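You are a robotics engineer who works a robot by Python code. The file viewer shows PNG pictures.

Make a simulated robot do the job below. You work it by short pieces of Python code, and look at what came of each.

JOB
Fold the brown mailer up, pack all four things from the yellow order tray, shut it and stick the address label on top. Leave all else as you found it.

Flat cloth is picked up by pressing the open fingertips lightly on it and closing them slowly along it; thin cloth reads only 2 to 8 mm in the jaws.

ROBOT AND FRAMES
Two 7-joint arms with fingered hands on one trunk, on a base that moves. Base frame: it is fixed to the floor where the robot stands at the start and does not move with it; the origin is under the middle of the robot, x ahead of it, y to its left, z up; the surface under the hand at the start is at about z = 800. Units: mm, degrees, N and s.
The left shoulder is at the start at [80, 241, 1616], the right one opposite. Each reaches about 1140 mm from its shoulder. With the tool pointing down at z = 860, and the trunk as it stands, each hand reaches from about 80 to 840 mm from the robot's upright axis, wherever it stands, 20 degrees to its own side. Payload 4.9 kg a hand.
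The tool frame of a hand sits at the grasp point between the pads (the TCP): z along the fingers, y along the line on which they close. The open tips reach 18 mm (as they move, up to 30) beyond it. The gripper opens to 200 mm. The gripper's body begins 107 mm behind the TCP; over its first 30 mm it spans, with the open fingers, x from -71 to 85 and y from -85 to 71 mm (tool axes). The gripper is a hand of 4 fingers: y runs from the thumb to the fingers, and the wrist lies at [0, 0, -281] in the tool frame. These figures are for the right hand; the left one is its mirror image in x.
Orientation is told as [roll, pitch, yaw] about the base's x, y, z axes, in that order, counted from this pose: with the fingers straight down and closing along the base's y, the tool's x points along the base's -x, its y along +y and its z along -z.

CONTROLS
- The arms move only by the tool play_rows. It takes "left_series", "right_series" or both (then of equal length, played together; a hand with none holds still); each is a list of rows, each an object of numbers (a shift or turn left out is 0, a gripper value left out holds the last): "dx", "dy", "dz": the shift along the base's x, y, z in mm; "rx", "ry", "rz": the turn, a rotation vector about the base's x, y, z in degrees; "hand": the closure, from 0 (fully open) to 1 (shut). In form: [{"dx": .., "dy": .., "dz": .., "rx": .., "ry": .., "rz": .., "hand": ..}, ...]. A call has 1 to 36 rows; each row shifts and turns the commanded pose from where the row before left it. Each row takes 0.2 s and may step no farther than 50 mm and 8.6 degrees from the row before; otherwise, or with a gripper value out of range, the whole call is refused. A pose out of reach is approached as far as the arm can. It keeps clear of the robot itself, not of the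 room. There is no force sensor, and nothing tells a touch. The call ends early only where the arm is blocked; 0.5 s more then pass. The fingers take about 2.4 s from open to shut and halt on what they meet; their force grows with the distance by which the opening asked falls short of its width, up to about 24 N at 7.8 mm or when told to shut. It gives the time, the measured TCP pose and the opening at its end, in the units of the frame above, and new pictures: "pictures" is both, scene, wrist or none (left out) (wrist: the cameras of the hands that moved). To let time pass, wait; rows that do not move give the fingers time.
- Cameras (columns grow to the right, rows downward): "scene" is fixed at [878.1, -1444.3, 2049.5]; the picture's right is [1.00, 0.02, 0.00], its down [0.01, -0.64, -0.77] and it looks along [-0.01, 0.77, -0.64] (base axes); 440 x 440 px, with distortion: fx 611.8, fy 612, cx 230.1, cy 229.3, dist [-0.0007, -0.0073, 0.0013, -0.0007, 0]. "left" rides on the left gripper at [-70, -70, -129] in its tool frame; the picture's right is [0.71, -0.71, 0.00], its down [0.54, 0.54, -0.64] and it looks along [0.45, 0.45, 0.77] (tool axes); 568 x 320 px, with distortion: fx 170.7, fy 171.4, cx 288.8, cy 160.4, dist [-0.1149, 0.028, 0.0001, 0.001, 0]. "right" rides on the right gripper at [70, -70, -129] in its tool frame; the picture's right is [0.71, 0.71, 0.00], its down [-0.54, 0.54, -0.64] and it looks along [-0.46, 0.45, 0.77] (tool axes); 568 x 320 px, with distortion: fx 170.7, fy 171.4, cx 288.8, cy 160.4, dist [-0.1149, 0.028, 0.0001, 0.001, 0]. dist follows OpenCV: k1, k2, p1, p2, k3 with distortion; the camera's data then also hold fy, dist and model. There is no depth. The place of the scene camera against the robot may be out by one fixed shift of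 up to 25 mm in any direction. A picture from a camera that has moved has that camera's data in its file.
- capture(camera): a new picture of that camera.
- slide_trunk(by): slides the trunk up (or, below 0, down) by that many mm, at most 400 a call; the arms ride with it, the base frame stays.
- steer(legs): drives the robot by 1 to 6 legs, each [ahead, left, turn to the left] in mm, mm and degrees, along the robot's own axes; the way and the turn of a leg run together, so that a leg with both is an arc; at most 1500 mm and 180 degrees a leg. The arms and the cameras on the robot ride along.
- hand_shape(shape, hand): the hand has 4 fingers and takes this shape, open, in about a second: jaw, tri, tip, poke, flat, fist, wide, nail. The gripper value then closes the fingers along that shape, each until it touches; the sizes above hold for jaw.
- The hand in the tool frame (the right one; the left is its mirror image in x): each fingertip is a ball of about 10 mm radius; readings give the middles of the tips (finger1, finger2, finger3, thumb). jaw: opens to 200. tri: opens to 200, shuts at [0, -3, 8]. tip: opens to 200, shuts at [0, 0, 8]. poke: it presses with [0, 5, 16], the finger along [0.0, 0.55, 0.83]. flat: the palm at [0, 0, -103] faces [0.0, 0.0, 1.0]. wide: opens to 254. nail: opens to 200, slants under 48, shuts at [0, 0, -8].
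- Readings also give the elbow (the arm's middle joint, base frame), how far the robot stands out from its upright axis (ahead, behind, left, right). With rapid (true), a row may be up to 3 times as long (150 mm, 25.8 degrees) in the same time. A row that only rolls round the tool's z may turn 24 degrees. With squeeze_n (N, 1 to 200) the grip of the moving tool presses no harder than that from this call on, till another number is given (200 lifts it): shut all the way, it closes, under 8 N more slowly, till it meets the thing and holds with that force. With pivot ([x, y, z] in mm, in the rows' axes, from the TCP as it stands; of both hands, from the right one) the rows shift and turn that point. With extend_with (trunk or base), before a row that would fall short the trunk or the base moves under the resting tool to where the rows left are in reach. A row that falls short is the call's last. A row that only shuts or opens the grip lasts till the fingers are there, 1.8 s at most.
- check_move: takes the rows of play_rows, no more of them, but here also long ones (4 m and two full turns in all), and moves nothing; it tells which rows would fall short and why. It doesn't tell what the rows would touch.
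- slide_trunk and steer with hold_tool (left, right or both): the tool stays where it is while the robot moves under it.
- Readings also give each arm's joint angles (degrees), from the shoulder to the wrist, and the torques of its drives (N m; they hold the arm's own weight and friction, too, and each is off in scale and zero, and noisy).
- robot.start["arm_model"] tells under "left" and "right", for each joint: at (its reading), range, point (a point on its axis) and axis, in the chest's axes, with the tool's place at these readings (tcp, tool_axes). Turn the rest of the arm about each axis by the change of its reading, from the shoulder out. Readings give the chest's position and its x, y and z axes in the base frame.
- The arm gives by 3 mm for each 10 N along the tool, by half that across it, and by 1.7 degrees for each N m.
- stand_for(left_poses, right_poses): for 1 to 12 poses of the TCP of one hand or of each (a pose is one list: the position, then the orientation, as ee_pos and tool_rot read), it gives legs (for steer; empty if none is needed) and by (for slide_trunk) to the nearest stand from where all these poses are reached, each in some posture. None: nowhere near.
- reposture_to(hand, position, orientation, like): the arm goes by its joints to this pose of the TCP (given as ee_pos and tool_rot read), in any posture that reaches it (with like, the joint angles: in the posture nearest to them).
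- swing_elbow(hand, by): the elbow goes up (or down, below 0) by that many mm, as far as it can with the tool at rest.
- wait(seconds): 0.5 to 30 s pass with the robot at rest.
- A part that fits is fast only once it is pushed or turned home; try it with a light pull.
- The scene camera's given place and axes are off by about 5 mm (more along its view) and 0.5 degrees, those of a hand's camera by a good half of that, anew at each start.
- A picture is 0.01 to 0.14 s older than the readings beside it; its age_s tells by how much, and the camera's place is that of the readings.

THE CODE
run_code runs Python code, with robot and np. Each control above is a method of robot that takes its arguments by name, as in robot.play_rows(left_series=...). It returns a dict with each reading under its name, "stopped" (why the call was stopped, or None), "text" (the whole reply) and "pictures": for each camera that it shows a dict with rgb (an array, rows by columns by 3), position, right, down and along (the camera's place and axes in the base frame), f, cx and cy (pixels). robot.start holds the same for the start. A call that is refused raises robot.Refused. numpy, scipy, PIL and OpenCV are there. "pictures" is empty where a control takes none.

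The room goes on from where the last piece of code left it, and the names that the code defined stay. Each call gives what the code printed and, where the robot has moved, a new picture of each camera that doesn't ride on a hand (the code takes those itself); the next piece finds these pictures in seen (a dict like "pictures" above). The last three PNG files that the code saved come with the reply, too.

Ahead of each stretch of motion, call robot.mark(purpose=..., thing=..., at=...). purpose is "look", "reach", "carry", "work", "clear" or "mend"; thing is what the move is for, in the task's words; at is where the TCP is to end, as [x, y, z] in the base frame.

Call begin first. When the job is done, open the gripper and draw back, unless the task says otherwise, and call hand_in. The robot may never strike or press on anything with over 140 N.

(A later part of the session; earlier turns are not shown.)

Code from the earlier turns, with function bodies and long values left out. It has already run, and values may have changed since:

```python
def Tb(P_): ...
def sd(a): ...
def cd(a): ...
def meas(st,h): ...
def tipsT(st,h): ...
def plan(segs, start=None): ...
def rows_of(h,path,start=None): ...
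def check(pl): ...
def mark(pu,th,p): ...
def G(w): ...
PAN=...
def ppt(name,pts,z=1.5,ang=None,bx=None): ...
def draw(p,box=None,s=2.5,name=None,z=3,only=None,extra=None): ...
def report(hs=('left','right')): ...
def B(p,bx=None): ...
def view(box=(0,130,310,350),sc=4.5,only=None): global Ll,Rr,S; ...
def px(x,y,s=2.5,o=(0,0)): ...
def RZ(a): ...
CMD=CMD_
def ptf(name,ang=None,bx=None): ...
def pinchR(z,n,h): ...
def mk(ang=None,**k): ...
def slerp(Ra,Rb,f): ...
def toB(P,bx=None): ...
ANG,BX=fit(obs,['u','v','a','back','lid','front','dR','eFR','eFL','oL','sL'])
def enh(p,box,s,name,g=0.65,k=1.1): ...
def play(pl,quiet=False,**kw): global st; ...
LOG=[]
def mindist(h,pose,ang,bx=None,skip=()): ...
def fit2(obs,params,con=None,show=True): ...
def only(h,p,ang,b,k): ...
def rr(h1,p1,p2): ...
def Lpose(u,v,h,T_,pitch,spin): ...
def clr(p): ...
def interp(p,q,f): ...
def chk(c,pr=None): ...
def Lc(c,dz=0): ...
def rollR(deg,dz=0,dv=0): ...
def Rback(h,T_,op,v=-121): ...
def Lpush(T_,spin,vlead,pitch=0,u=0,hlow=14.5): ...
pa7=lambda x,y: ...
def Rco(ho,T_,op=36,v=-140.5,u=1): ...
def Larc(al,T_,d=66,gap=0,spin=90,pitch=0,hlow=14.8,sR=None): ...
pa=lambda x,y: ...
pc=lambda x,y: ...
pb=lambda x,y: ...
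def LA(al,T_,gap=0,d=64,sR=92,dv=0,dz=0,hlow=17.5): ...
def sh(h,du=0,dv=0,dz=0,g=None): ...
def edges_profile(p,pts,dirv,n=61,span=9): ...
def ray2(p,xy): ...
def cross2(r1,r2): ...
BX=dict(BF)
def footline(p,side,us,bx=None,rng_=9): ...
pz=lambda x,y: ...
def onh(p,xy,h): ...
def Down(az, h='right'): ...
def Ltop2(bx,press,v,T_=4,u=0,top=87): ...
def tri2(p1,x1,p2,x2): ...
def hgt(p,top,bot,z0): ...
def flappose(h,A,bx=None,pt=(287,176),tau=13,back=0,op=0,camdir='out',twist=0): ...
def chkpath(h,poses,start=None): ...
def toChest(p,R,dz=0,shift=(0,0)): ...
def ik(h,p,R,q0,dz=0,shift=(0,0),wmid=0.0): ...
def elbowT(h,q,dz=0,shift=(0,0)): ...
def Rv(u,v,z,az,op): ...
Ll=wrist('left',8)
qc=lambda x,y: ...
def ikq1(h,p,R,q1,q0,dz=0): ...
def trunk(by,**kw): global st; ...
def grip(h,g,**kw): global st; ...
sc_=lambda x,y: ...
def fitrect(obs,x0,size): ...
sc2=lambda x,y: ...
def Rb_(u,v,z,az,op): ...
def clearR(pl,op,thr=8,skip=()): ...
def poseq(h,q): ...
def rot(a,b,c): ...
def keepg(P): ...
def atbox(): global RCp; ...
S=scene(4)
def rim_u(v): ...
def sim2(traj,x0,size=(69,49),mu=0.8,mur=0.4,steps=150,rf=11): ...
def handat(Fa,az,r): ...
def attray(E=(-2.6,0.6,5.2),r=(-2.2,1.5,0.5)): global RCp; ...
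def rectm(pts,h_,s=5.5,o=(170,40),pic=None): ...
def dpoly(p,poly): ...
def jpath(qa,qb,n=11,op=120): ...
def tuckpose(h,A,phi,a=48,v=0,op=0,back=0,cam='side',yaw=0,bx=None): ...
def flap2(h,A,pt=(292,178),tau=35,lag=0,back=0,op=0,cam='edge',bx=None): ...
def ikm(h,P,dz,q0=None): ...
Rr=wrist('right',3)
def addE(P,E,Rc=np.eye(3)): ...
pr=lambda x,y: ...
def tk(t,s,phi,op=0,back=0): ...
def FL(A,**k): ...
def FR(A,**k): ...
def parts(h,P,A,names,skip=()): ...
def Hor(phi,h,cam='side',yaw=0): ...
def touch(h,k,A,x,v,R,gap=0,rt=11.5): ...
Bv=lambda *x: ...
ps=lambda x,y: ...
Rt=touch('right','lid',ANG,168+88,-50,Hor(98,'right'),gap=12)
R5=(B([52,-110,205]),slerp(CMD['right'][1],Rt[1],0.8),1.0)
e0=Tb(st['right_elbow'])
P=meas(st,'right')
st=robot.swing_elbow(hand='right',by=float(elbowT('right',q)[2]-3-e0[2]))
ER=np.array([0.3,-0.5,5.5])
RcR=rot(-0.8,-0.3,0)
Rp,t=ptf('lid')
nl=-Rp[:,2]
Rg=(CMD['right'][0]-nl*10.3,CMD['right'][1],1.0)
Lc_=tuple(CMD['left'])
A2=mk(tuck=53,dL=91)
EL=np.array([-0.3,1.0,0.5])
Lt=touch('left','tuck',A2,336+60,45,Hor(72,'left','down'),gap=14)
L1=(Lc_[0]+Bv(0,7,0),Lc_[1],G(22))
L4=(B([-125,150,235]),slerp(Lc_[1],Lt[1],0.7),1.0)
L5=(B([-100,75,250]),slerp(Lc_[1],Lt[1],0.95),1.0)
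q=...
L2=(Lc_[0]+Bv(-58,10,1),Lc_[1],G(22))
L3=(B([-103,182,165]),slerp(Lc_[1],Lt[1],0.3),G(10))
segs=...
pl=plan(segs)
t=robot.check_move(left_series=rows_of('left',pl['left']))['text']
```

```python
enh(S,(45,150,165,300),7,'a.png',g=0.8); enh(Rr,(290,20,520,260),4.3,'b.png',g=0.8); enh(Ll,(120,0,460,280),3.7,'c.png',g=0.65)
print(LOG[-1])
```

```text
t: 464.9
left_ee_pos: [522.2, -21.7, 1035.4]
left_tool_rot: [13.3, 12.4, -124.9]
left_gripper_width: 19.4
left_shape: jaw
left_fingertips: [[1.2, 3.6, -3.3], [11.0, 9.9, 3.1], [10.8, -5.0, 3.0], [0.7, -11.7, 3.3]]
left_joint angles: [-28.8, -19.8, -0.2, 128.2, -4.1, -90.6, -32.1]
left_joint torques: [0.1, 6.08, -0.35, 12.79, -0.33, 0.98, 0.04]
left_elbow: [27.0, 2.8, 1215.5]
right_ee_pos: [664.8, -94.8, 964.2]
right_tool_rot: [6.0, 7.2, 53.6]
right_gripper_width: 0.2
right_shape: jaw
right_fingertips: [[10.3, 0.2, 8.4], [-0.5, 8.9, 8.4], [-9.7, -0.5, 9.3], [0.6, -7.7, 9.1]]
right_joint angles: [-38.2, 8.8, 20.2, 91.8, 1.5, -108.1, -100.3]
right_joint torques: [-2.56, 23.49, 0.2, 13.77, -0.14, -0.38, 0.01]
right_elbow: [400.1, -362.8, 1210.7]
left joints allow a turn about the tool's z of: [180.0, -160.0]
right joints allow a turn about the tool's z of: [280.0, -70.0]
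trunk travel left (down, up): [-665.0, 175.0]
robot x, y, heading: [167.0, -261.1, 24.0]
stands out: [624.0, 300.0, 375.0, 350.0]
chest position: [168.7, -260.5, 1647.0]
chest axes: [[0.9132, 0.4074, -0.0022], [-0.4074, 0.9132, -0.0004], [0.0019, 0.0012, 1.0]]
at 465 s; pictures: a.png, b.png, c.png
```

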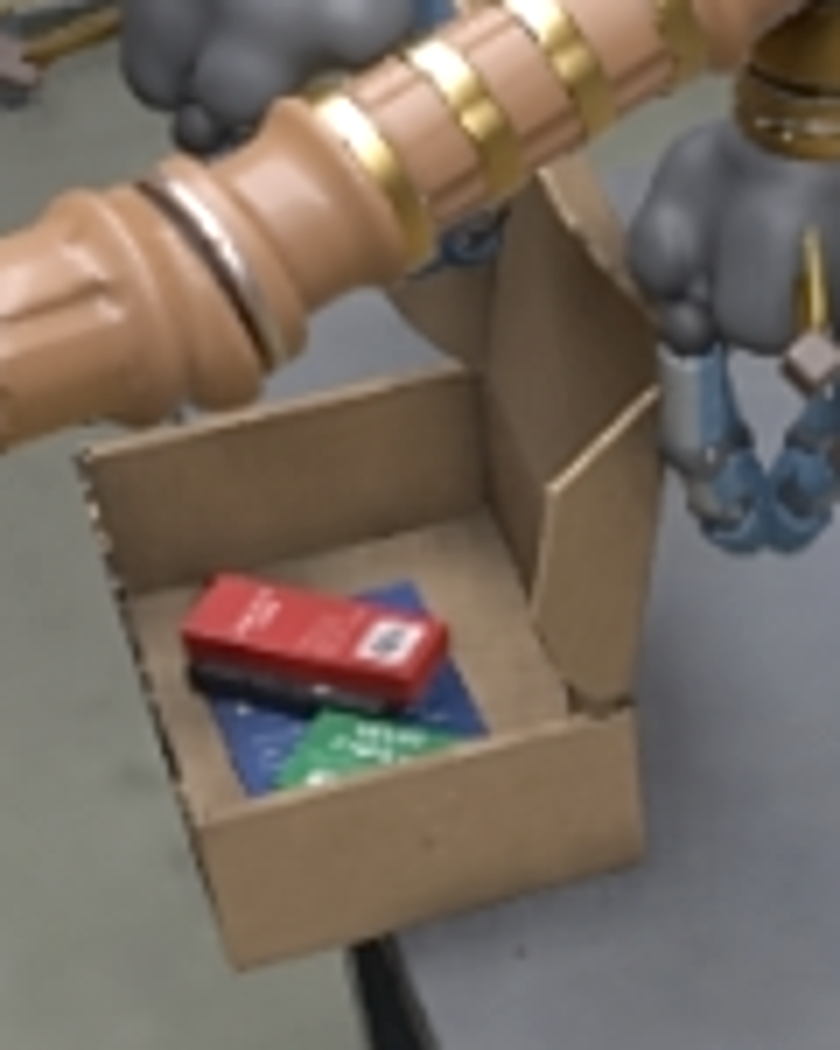

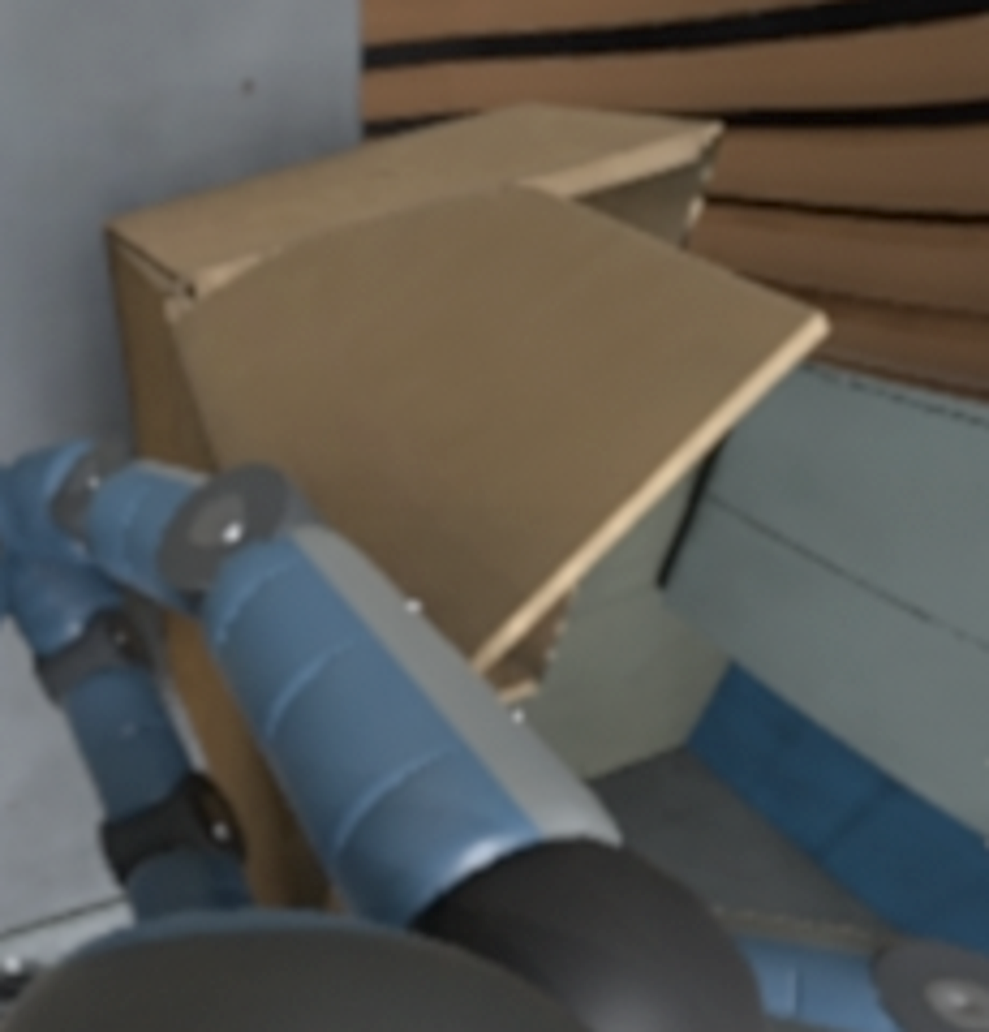

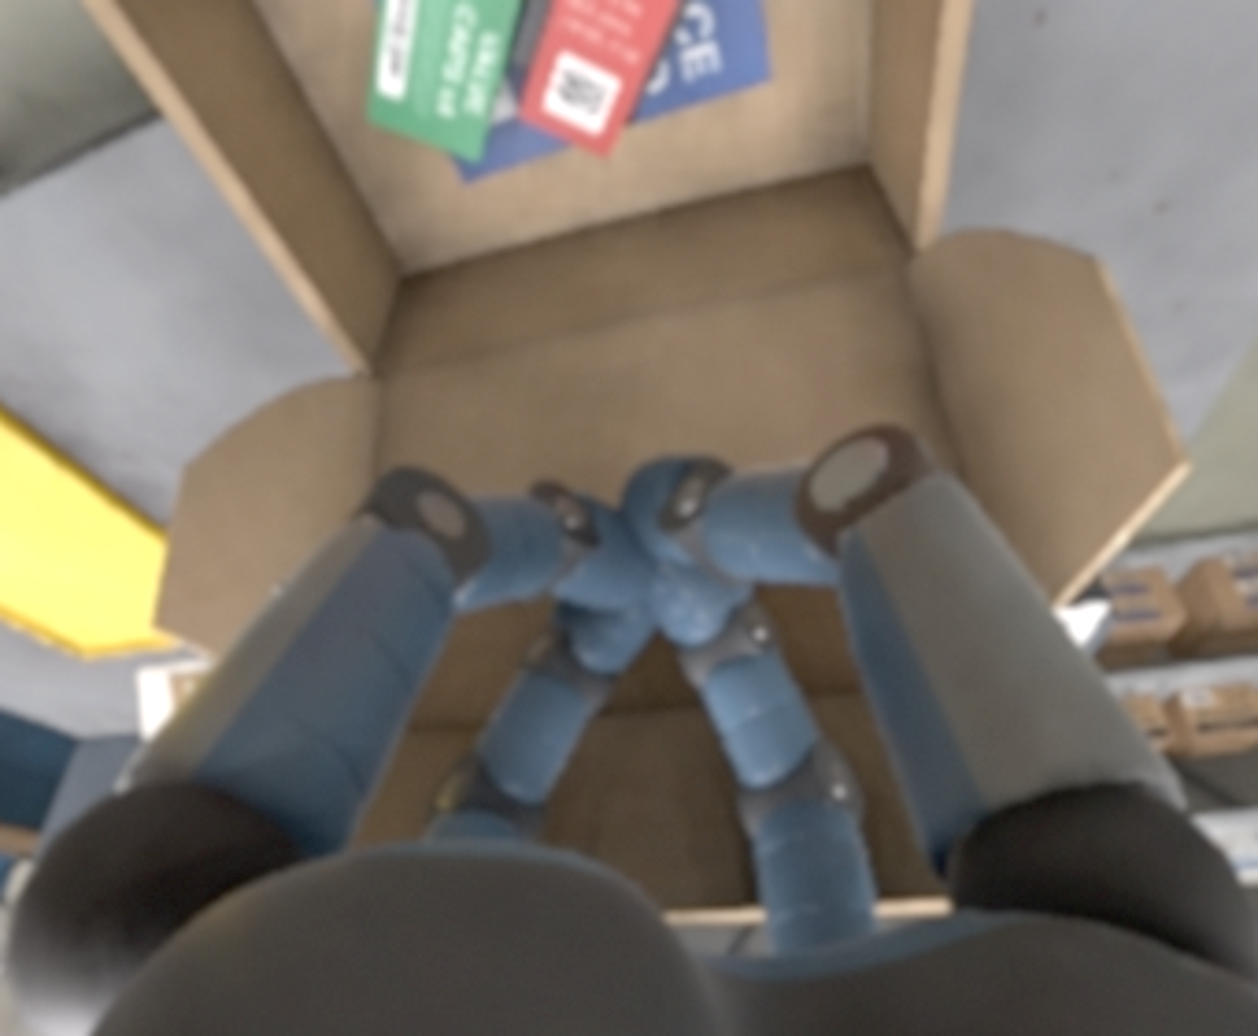

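```python
ps=lambda x,y: px(x,y,7,(45,150)); pr=lambda x,y: px(x,y,4.3,(290,20)); pL=lambda x,y: px(x,y,3.7,(120,0))
BX.update(u=-235,v=10,a=-5); ANG.update(back=86,lid=0,tuck=35,dL=55,dR=55)
ob=[(S,'oR',[(87,-131)],ps(645,860)),(S,'oR',[(-87,-131)],ps(236,970)),(S,'oR',[(-87,-212.5)],ps(198,828)),(S,'oL',[(-87,212.5)],ps(84,452)),
(Rr,'oR',[(87,-131)],pr(108,226)),(Rr,'oR',[(-87,-131)],pr(530,103)),(Rr,'oR',[(-87,-212.5)],pr(720,124)),
(Ll,'base',[(84.5,121)],pL(866,168)),(Ll,'base',[(84.5,-121)],pL(402,277))]
a,b=fit2(ob,['u','v','a'])
a,b=fit2(ob,['u','v','a','p','w','r']); BX.update(b)
ob=[(S,'dR',[(305,-194)],ps(549,490)),(S,'dR',[(326,-120)],ps(657,390)),(S,'dR',[(242,-194)],ps(535,620)),(Rr,'dR',[(305,-194)],pr(824,321)),(Rr,'dR',[(242,-194)],pr(522,184)),
(Ll,'dL',[(305,194)],pL(1186,466)),(Ll,'dL',[(242,194)],pL(1096,258)),(Ll,'dR',[(305,-194)],pL(153,622)),(Ll,'dR',[(242,-194)],pL(185,466)),
(Ll,'lid',[(336,-119),(336,119)],pL(450,725)),(Ll,'lid',[(336,-119),(336,119)],pL(830,692)),(Ll,'tuck',[(414,-97),(414,97)],pL(700,916)),(Ll,'tuck',[(414,-97),(414,97)],pL(920,907)),
(Ll,'back',[(168,-119),(168,119)],pL(400,367)),(Ll,'back',[(168,-119),(168,119)],pL(880,262))]
a,b=fit2(ob,['back','lid','tuck','dL','dR']); ANG.update(a)
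draw(S,(45,110,185,300),5.5,'a.png',z=1.5); draw(Rr,name='b.png',z=1.5); draw(Ll,name='c.png',z=1.5)
print(np.round(ppt('base',PAN['base'][3],0),1))
for h in ('left','right'):
    P=(*meas(st,h),1.0); print(h,np.round(toB(P[0])),[(k,only(h,P,ANG,BX,[k])[:2]) for k in ('lid','tuck','dL','dR')])
```

```text
{'u': -226.4, 'v': 45.2, 'a': -1.8} res [-0.2  0.1  0.1 -0.3  0.4  0.4 -0.1 -0.2 -0.2  0.2  0.1  0.2 -0.4 -0.3 -0.   0.3 -0.9 -0.5  0.5  0.1 -0.5 -1.3  0.9 -0.4  0.8  0.2  0.3]
{'u': -226.5, 'v': 44.9, 'a': -1.7, 'p': -0.4, 'w': 3.1, 'r': 0.5} res [ 0.3 -0.1  0.  -0.2  0.4  0.4 -0.1 -0.1 -0.1  0.7  0.3  0.4 -0.1 -0.2 -0.   0.2 -0.7 -0.4  0.2  0.6  0.  -0.9  0.2 -0.4  0.4 -0.2  0.3]
{'back': 82.4, 'lid': -3.4, 'tuck': 44.6, 'dL': 69.5, 'dR': 56.1} res [-0.6  0.6  0.6  1.2 -2.  -2.2 -0.8  0.5  0.4 -0.2  3.5  3.3  0.6  2.9  0.6  0.3 -1.4 -1.1  0.1 -2.3 -1.3 -2.6 -0.5 -2.3 -1.9 -0.5 -0.7 -2.3 -3.1
  0.1 -0.1 -4.6 -5.9]
[[-316.8  -83.     0.8]
 [-144.4  -88.1    2.1]
 [-136.8  172.8    4.2]
 [-309.2  177.8    3. ]]
left [ 57.  13. 235.] [('lid', (30.1, 'f31')), ('tuck', (-10.5, 'f30')), ('dL', (75.8, 'th0')), ('dR', (99.1, 'f20'))]
right [ 160. -109.  164.] [('lid', (1.7, 'f20')), ('tuck', (4.4, 'f20')), ('dL', (160.9, 'f20')), ('dR', (1.2, 'f10'))]
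at 465 s; pictures: a.png, b.png, c.png
```

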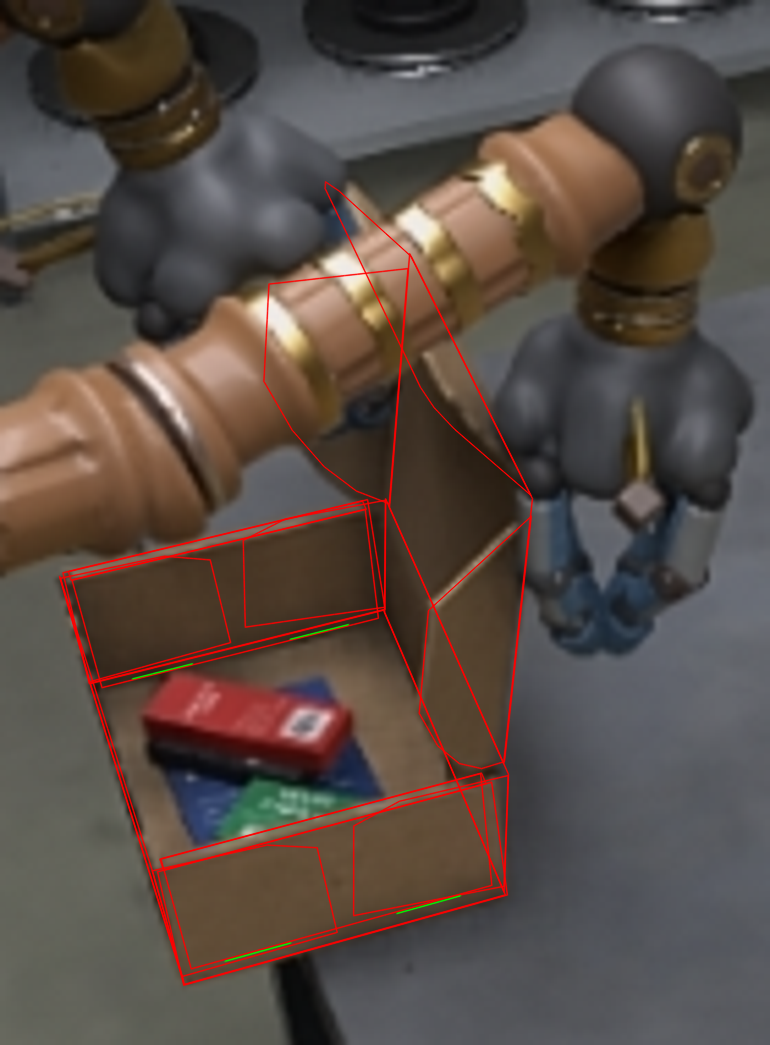

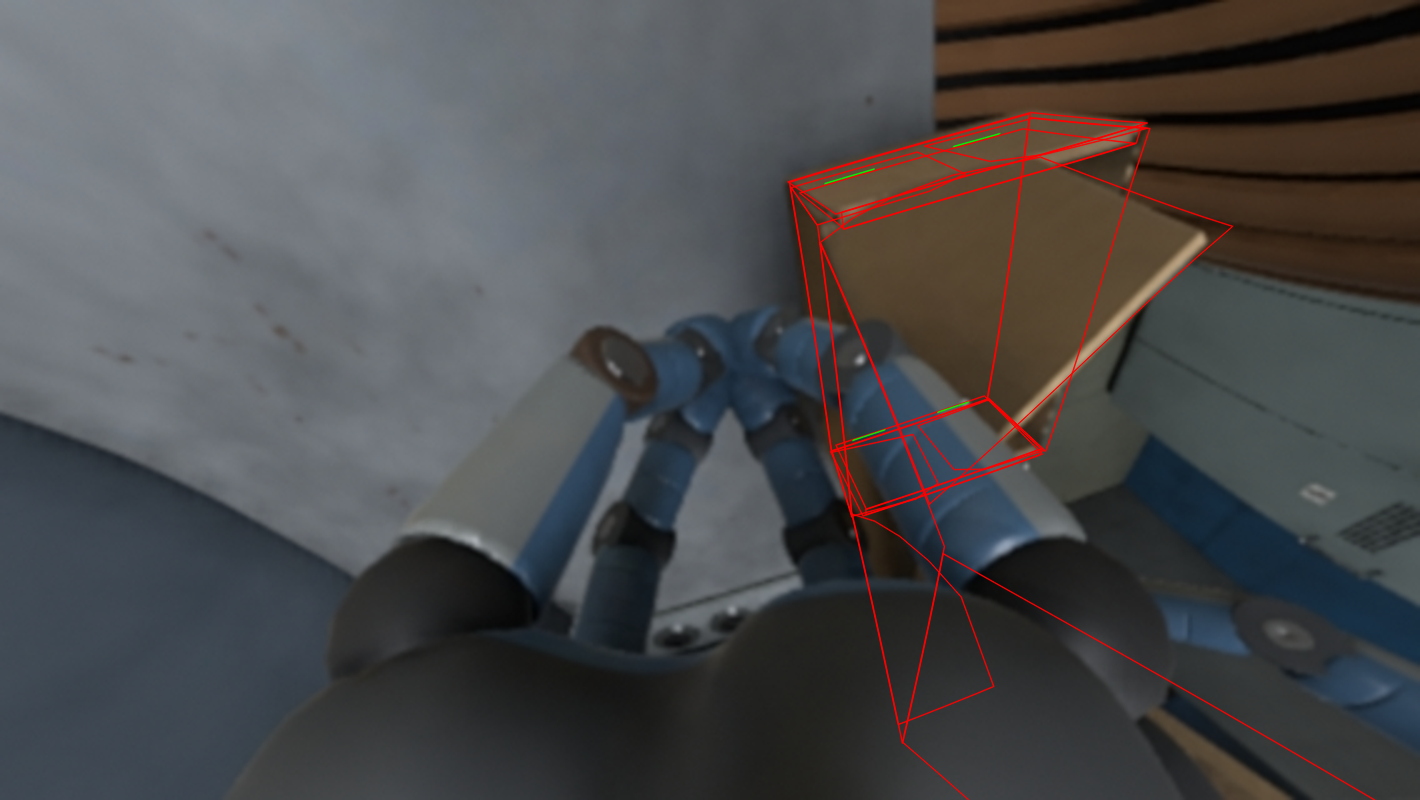

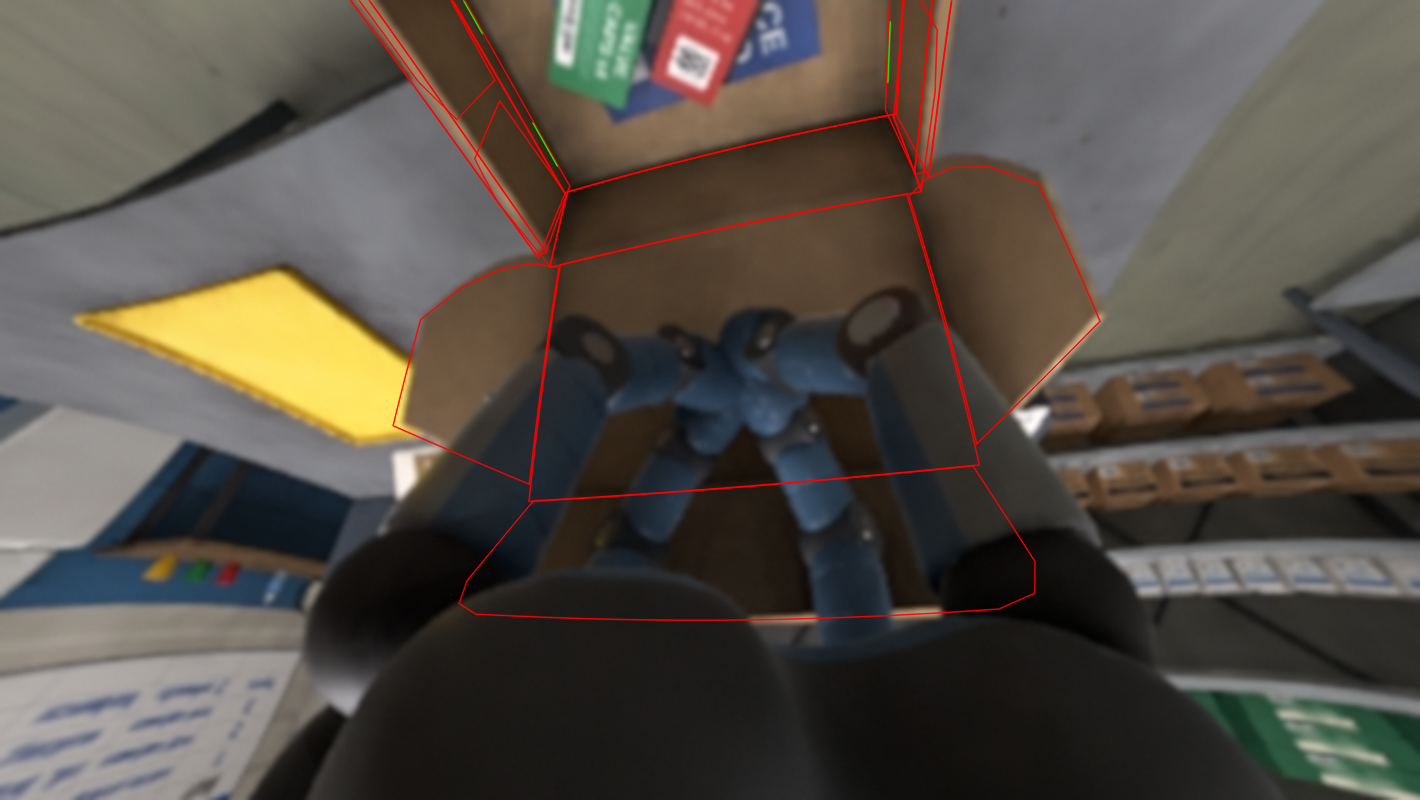

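```python
print(robot.check_move(left_series=[dict(dz=0.1)])['text'][:60])
BX.update(u=-226.4,v=45.2,a=-1.8,p=0,r=0,w=0)
def cradle(h,A,x0=303,psi=100,d=38,hook=17,beta=28,back=0,lift=0,cam='down',bx=None):
    s=1 if h=='left' else -1; Rp,t=ptf('lid',A,bx or BX)
    f=np.array([cd(100),sd(100)]); m=np.array([sd(100),-cd(100)])
    a=np.array([120,1.5])+d*f+13*m; b=np.array([120-hook,-11.5]); side=np.linalg.norm(a-b); e=(a-b)/side; w=np.array([-e[1],e[0]])
    E=np.array([0,s*e[0],e[1]]); Wd=np.array([0,s*w[0],w[1]]); z=Wd*cd(beta)+np.array([-1,0,0.])*sd(beta); up=np.array([1,0,0.])*cd(beta)+Wd*sd(beta)
    mid=np.array([x0,s*(a[0]+b[0])/2,(a[1]+b[1])/2]); p=mid-up*side/2-z*8-Wd*back+np.array([0,0,-lift])
    c={'down':-up,'up':up,'front':E,'rear':-E}[cam]
    return (Rp@p+t,pinchR(Rp@z,Rp@c,h),G(2*side/np.sqrt(2)-20.5))
for bu,bv in ((-85,42),(-60,42)):
  bx=dict(BX,u=bu,v=bv)
  for h in ('left','right'):
    for cam in ('front','up','rear'):
        q=None; out=[]
        for l in (2,25,50):
            A=mk(back=86,lid=l,dL=100,dR=100,tuck=50); P=cradle(h,A,cam=cam,bx=bx); q,e=ikm(h,P,0,q); out.append((np.round(q).astype(int).tolist(),round(e)))
        print(bu,h,cam,out,mindist(h,P,A,bx,skip=['lid','dL','dR']))
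print(200*(1-P[2]),st['left_joint angles'],st['right_joint angles'])
```

```text
every row is in reach
left fingertips at the last pose, as n
-85 left front [([31, 37, -44, 37, 79, -105, -77], 0), ([64, 29, -76, 70, 83, -91, -83], 0), ([88, 37, -111, 83, 95, -64, -103], 0)] (20.2, 'f22', 'tuck')
-85 left up [([31, 37, -43, 37, 78, -105, 13], 0), ([64, 29, -76, 70, 83, -91, 7], 0), ([88, 37, -111, 83, 94, -64, -13], 0)] (20.2, 'f12', 'tuck')
-85 left rear [([31, 37, -43, 37, 79, -105, 103], 0), ([64, 29, -76, 70, 83, -91, 97], 0), ([88, 37, -111, 83, 94, -64, 77], 0)] (20.2, 'th2', 'tuck')
-85 right front [([22, 27, -30, 51, 71, -101, -66], 0), ([45, 12, -48, 78, 64, -95, -77], 0), ([44, -7, -32, 90, 51, -91, -106], 0)] (20.2, 'f22', 'tuck')
-85 right up [([20, 27, -27, 51, 70, -102, 24], 0), ([43, 11, -45, 78, 63, -96, 13], 0), ([42, -6, -30, 90, 51, -90, -15], 0)] (20.2, 'f12', 'tuck')
-85 right rear [([21, 27, -28, 51, 70, -102, 114], 0), ([44, 11, -45, 78, 63, -96, 103], 0), ([42, -6, -30, 90, 51, -90, 74], 0)] (20.2, 'th2', 'tuck')
-60 left front [([19, 43, -17, 21, 60, -106, -86], 0), ([53, 26, -57, 65, 75, -96, -85], 0), ([75, 8, -60, 80, 60, -95, -110], 0)] (20.2, 'f22', 'tuck')
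-60 left up [([18, 43, -13, 21, 57, -107, 4], 0), ([52, 25, -55, 65, 74, -97, 5], 0), ([73, 7, -58, 80, 60, -95, -20], 0)] (20.2, 'f12', 'tuck')
-60 left rear [([18, 43, -15, 21, 58, -107, 94], 0), ([52, 25, -56, 65, 74, -97, 95], 0), ([74, 8, -59, 80, 60, -95, 70], 0)] (20.2, 'th2', 'tuck')
-60 right front [([16, 31, -23, 43, 69, -101, -69], 0), ([37, 15, -40, 74, 64, -94, -77], 0), ([40, -3, -31, 87, 53, -88, -104], 0)] (20.2, 'f22', 'tuck')
-60 right up [([14, 31, -20, 43, 67, -102, 21], 0), ([35, 14, -37, 74, 63, -95, 12], 0), ([38, -3, -29, 87, 53, -88, -14], 0)] (20.2, 'f12', 'tuck')
-60 right rear [([15, 31, -20, 43, 67, -102, 111], 0), ([35, 14, -38, 74, 63, -95, 102], 0), ([39, -3, -29, 87, 53, -88, 76], 0)] (20.2, 'th2', 'tuck')
60.90779723482518 [-28.8, -19.8, -0.2, 128.2, -4.1, -90.6, -32.1] [-38.2, 8.8, 20.2, 91.8, 1.5, -108.1, -100.3]
at 467 s; pictures: scene
```

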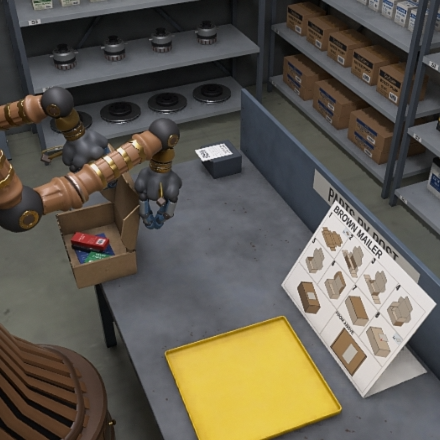

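```python
Bv=lambda *x: RZ(BX['a'])@np.array(x,float)
bxF=dict(BX,u=-95,v=41)
Rcr=cradle('right',mk(back=85.5,lid=2),cam='front',bx=bxF)
Rc=tuple(CMD['right']); Lc_=tuple(CMD['left'])
Rw=(np.array([-15,-205,235.]),Rcr[1],Rcr[2])
Ra=(Rc[0]+np.array([22,-12,0.]),Rc[1],1.0); Rb2=(np.array([-25,-150,200.]),slerp(Rc[1],Rw[1],0.5),G(25))
H=lambda phi: Hor(phi,'left','down')
La=(B([42,12,222]),slerp(Lc_[1],H(62),0.5),1.0); Lb=(B([20,8,195]),H(60),1.0); Lcc=(B([16,3,145]),H(55),G(12)); Ld=(B([50,0,80]),H(55),G(22))
segs=[dict(right=Ra,left=La,v=12),dict(right=Rb2,left=Lb,v=22,w=7),dict(right=Rw,left=Lcc,v=22,w=7),dict(left=Ld,v=22)]
pl=plan(segs)
for i,(a,b) in enumerate(zip(pl['left'],pl['right'])):
    print(i,np.round(toB(a[0])),mindist('left',a,ANG,BX),mindist('left',a,mk(back=85.5,lid=4,tuck=53),BX),mindist('right',b,ANG,BX),mindist('right',b,mk(back=85.5,lid=2),bxF)[0])
check(pl)
```

```text
0 [ 51.  13. 232.] (-4.1, 'f30', 'tuck') (-10.2, 'f21', 'tuck') (5.3, 'f20', 'lid') -27.0
1 [ 46.  13. 227.] (5.2, 'f30', 'tuck') (-8.9, 'f21', 'tuck') (12.6, 'f20', 'lid') -23.4
2 [ 42.  12. 222.] (14.5, 'f30', 'tuck') (-9.0, 'f21', 'tuck') (19.9, 'f20', 'lid') -29.0
3 [ 38.  11. 218.] (21.9, 'f30', 'tuck') (-10.5, 'f20', 'tuck') (29.3, 'f20', 'lid') -15.1
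4 [ 35.  11. 213.] (29.3, 'f30', 'tuck') (-10.5, 'f20', 'tuck') (38.7, 'f20', 'lid') -10.5
5 [ 31.  10. 208.] (36.7, 'f30', 'tuck') (-10.5, 'f30', 'tuck') (49.4, 'f20', 'lid') -8.8
6 [ 27.   9. 204.] (44.2, 'f30', 'tuck') (-7.7, 'f30', 'tuck') (59.1, 'f21', 'lid') -10.5
7 [ 24.   9. 200.] (51.4, 'f30', 'tuck') (-0.1, 'f30', 'tuck') (69.7, 'f21', 'lid') -7.6
8 [ 20.   8. 195.] (58.6, 'f30', 'tuck') (7.8, 'f30', 'tuck') (80.4, 'f21', 'dR') 7.3
9 [ 19.   7. 187.] (64.4, 'f30', 'tuck') (14.7, 'f20', 'tuck') (86.5, 'f1tip', 'dR') 18.7
10 [ 19.   6. 178.] (70.2, 'f20', 'tuck') (21.2, 'f30', 'tuck') (91.6, 'f1tip', 'dR') 27.8
11 [ 18.   6. 170.] (69.9, 'f3tip', 'lid') (22.0, 'body', 'tuck') (97.1, 'f1tip', 'dR') 37.0
12 [ 17.   5. 162.] (68.5, 'f2tip', 'lid') (23.9, 'body', 'tuck') (94.8, 'wrist', 'sign') 47.8
13 [ 17.   4. 153.] (67.0, 'f2tip', 'lid') (27.3, 'body', 'tuck') (93.4, 'wrist', 'sign') 60.1
14 [ 16.   3. 145.] (65.7, 'f2tip', 'lid') (31.9, 'body', 'tuck') (95.3, 'wrist', 'sign') 72.9
15 [ 24.   2. 129.] (53.6, 'f2tip', 'lid') (31.3, 'body', 'tuck') (95.3, 'wrist', 'sign') 72.9
16 [ 33.   1. 112.] (41.5, 'f2tip', 'lid') (30.9, 'f21', 'lid') (95.3, 'wrist', 'sign') 72.9
17 [42.  1. 96.] (29.5, 'f3tip', 'lid') (21.8, 'f31', 'lid') (95.3, 'wrist', 'sign') 72.9
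18 [50. -0. 80.] (17.8, 'f2tip', 'back') (12.6, 'f21', 'lid') (95.3, 'wrist', 'sign') 72.9
left 19 rows: every row is in reach
left fingertips at the last pose, as now bent (base frame): [[524.0, -38.0, 884.0], [535.0, -30.0, 885.0], [523.0, -24.0, 879.0], [515.0, -30.0, 871.0]]
right 19 rows: every row is in reach
right fingertips at the last pose, as now bent (base frame): [[756.0, -192.0, 1032.0], [766.0, -183.0, 1031.0], [770.0, -187.0, 1018.0], [761.0, -195.0, 1020.0]]
at 469 s; pictures: scene
```

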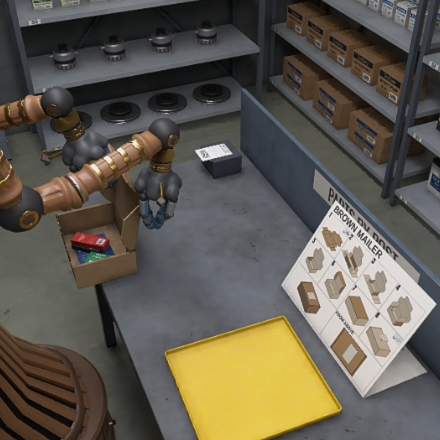

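```python
La=(B([34,12,228]),slerp(Lc_[1],H(62),0.5),1.0); Lb=(B([8,8,203]),H(60),1.0); Lcc=(B([12,3,148]),H(55),G(12)); Ld=(B([46,0,80]),H(55),G(22))
segs=[dict(right=Ra,left=La,v=10),dict(right=Rb2,left=Lb,v=25,w=7),dict(right=Rw,left=Lcc,v=25,w=7),dict(left=Ld,v=22)]
pl=plan(segs)
mark('mend','mailer at the bench edge',Ld[0])
play(pl,quiet=True); report()
ANG.update(back=85.5,lid=3,tuck=52)
view((35,130,185,300),6)
```

```text
left pos [-179.2   43.8   77.9] err [ 1.2  0.  -2.1] rot [-0.3 -0.1 -0.2] w 22.6 F [ 0.6 -0.1 -0.7] 
   q [-27.4, -26.4, -9.5, 104.9, -29.2, -51.5, 1.1] tips [[-21.0, -0.4, 8.1], [0.4, 20.0, 8.2], [19.9, -0.2, 7.7], [0.2, -20.6, 7.7]]
right pos [ -15.3 -203.   229.3] err [-0.3  2.  -5.7] rot [ 1.5  1.1 -0.5] w 62.4 F [-0.7  0.6 -0.2] 
   q [28.9, 25.0, -21.7, 57.0, 65.3, -115.3, -67.0] tips [[40.3, -0.4, 7.5], [0.3, 40.4, 8.5], [-39.8, -0.1, 8.2], [-0.3, -40.3, 8.7]]
at 475 s; pictures: scene, a.png, b.png, c.png
```

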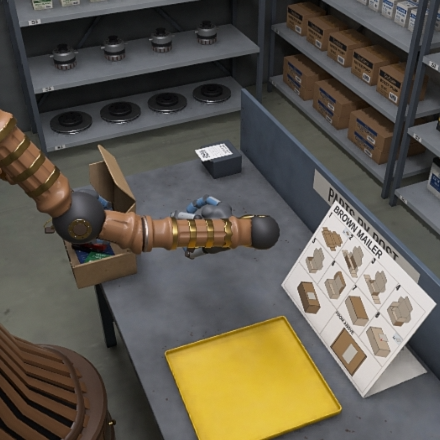

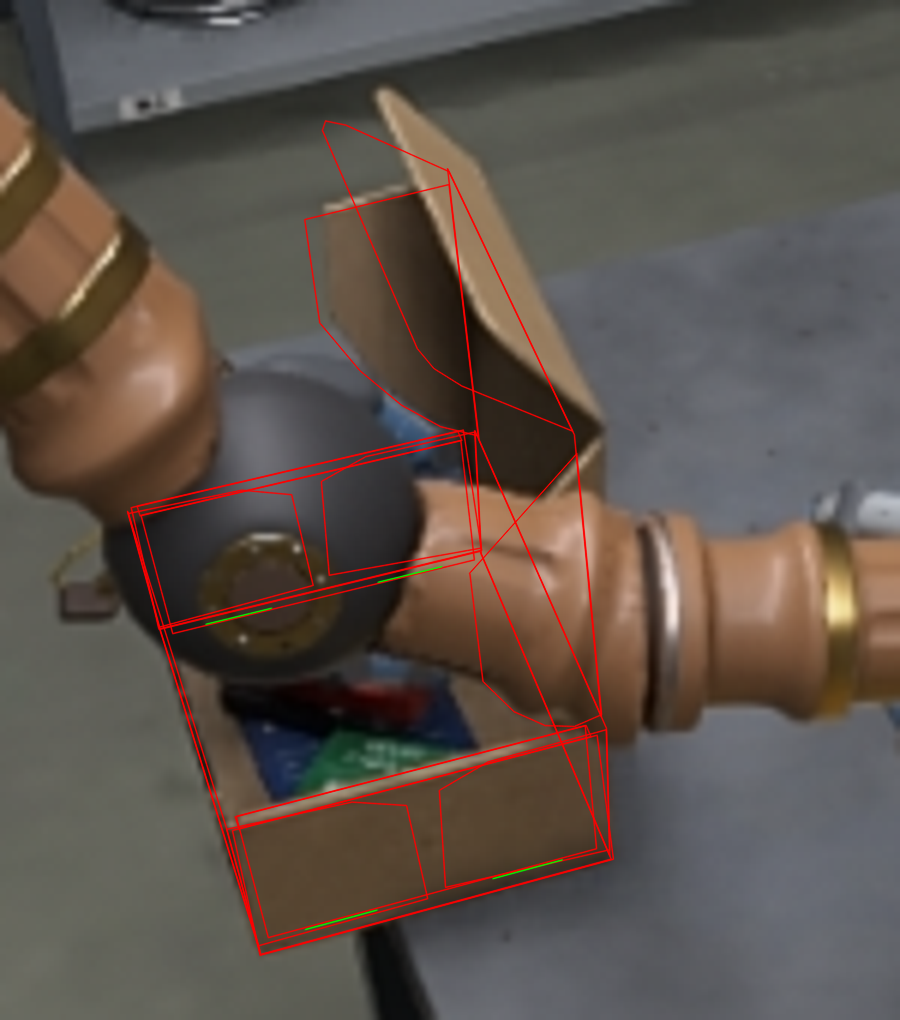

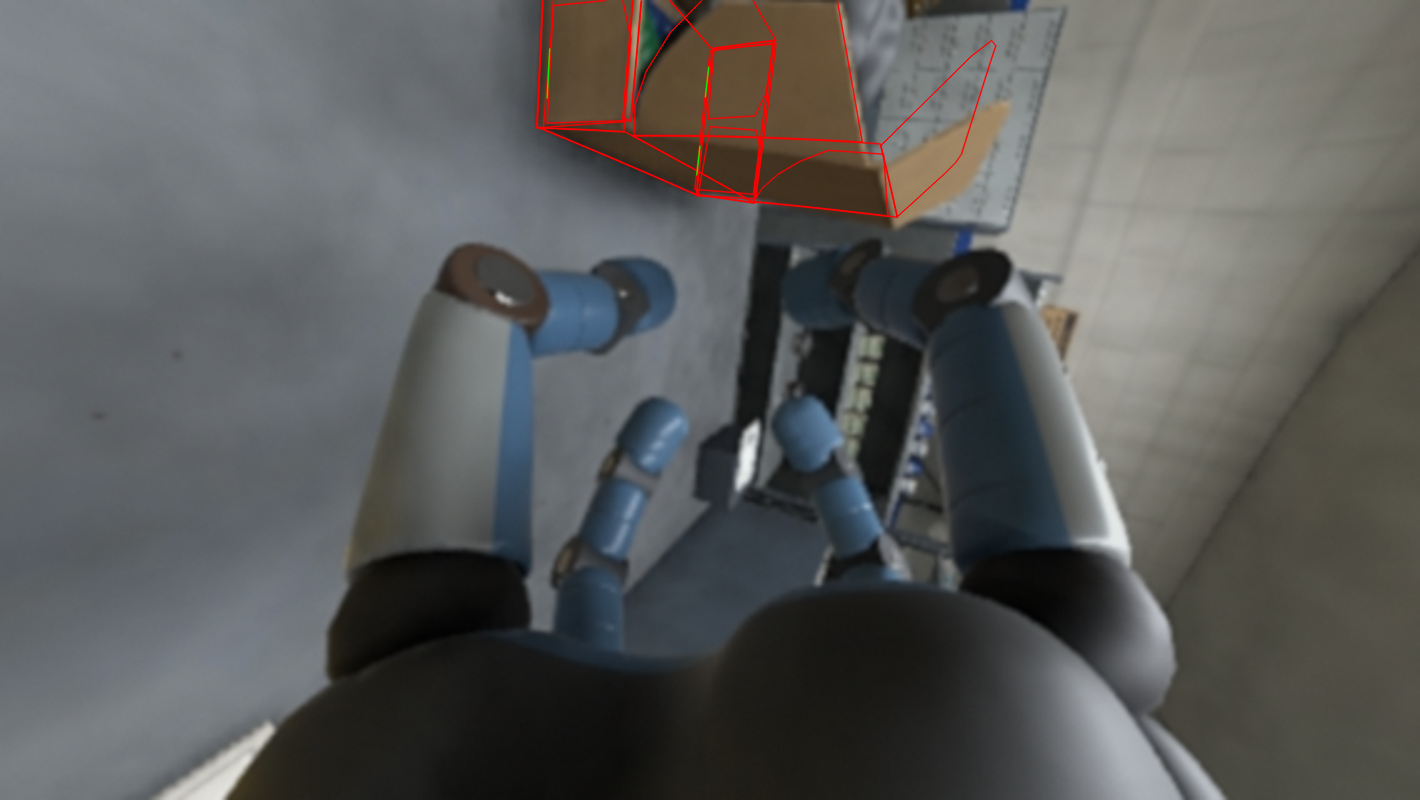

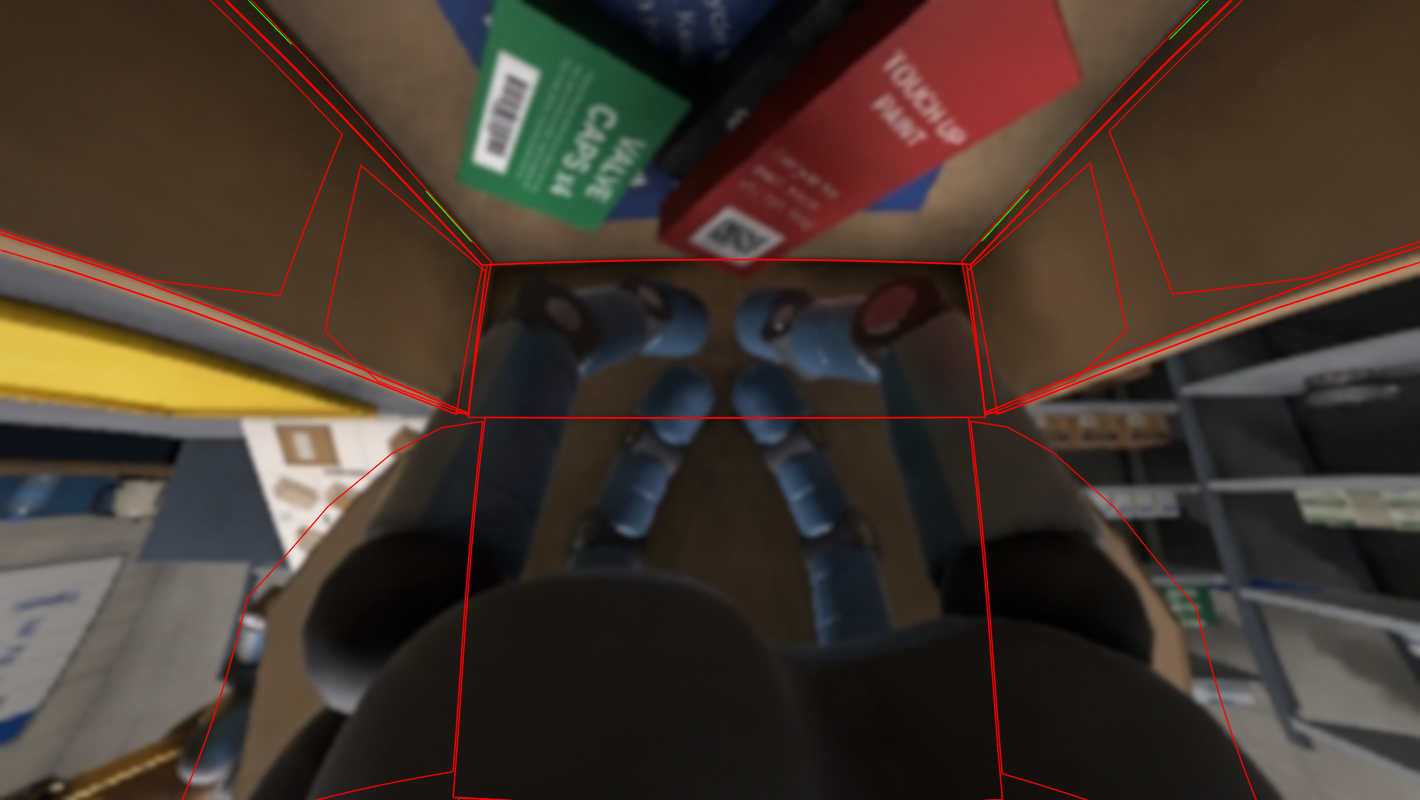

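```python
p0=CMD['left'][0].copy(); R0=CMD['left'][1]; g=CMD['left'][2]
dirn=RZ(-3)@np.array([1,0,0.])
ds=[8,15,21,28,37,48,61,75,89,103,116,128,137,143,146]
pl={'left':[[p0+dirn*d+np.array([0,0,-min(d/5,3)]),R0,g] for d in ds]}
mark('mend','mailer at the bench edge',pl['left'][-1][0])
play(pl,quiet=True); report(('left',))
BX.update(u=-98,v=39); ANG.update(back=84.5,lid=-1,tuck=43)
view((60,120,210,290),6)
```

```text
left pos [-33.1  34.7  76. ] err [ 1.6 -1.4 -1. ] rot [-0.3 -0.1 -0.2] w 22.7 F [ 1.5  0.1 -0.9] 
   q [-25.9, -10.7, -3.0, 93.4, -19.9, -52.0, -9.9] tips [[-21.0, -0.4, 8.1], [0.4, 20.0, 8.2], [19.8, -0.4, 8.0], [0.2, -20.6, 7.7]]
at 478 s; pictures: scene, a.png, b.png, c.png
```

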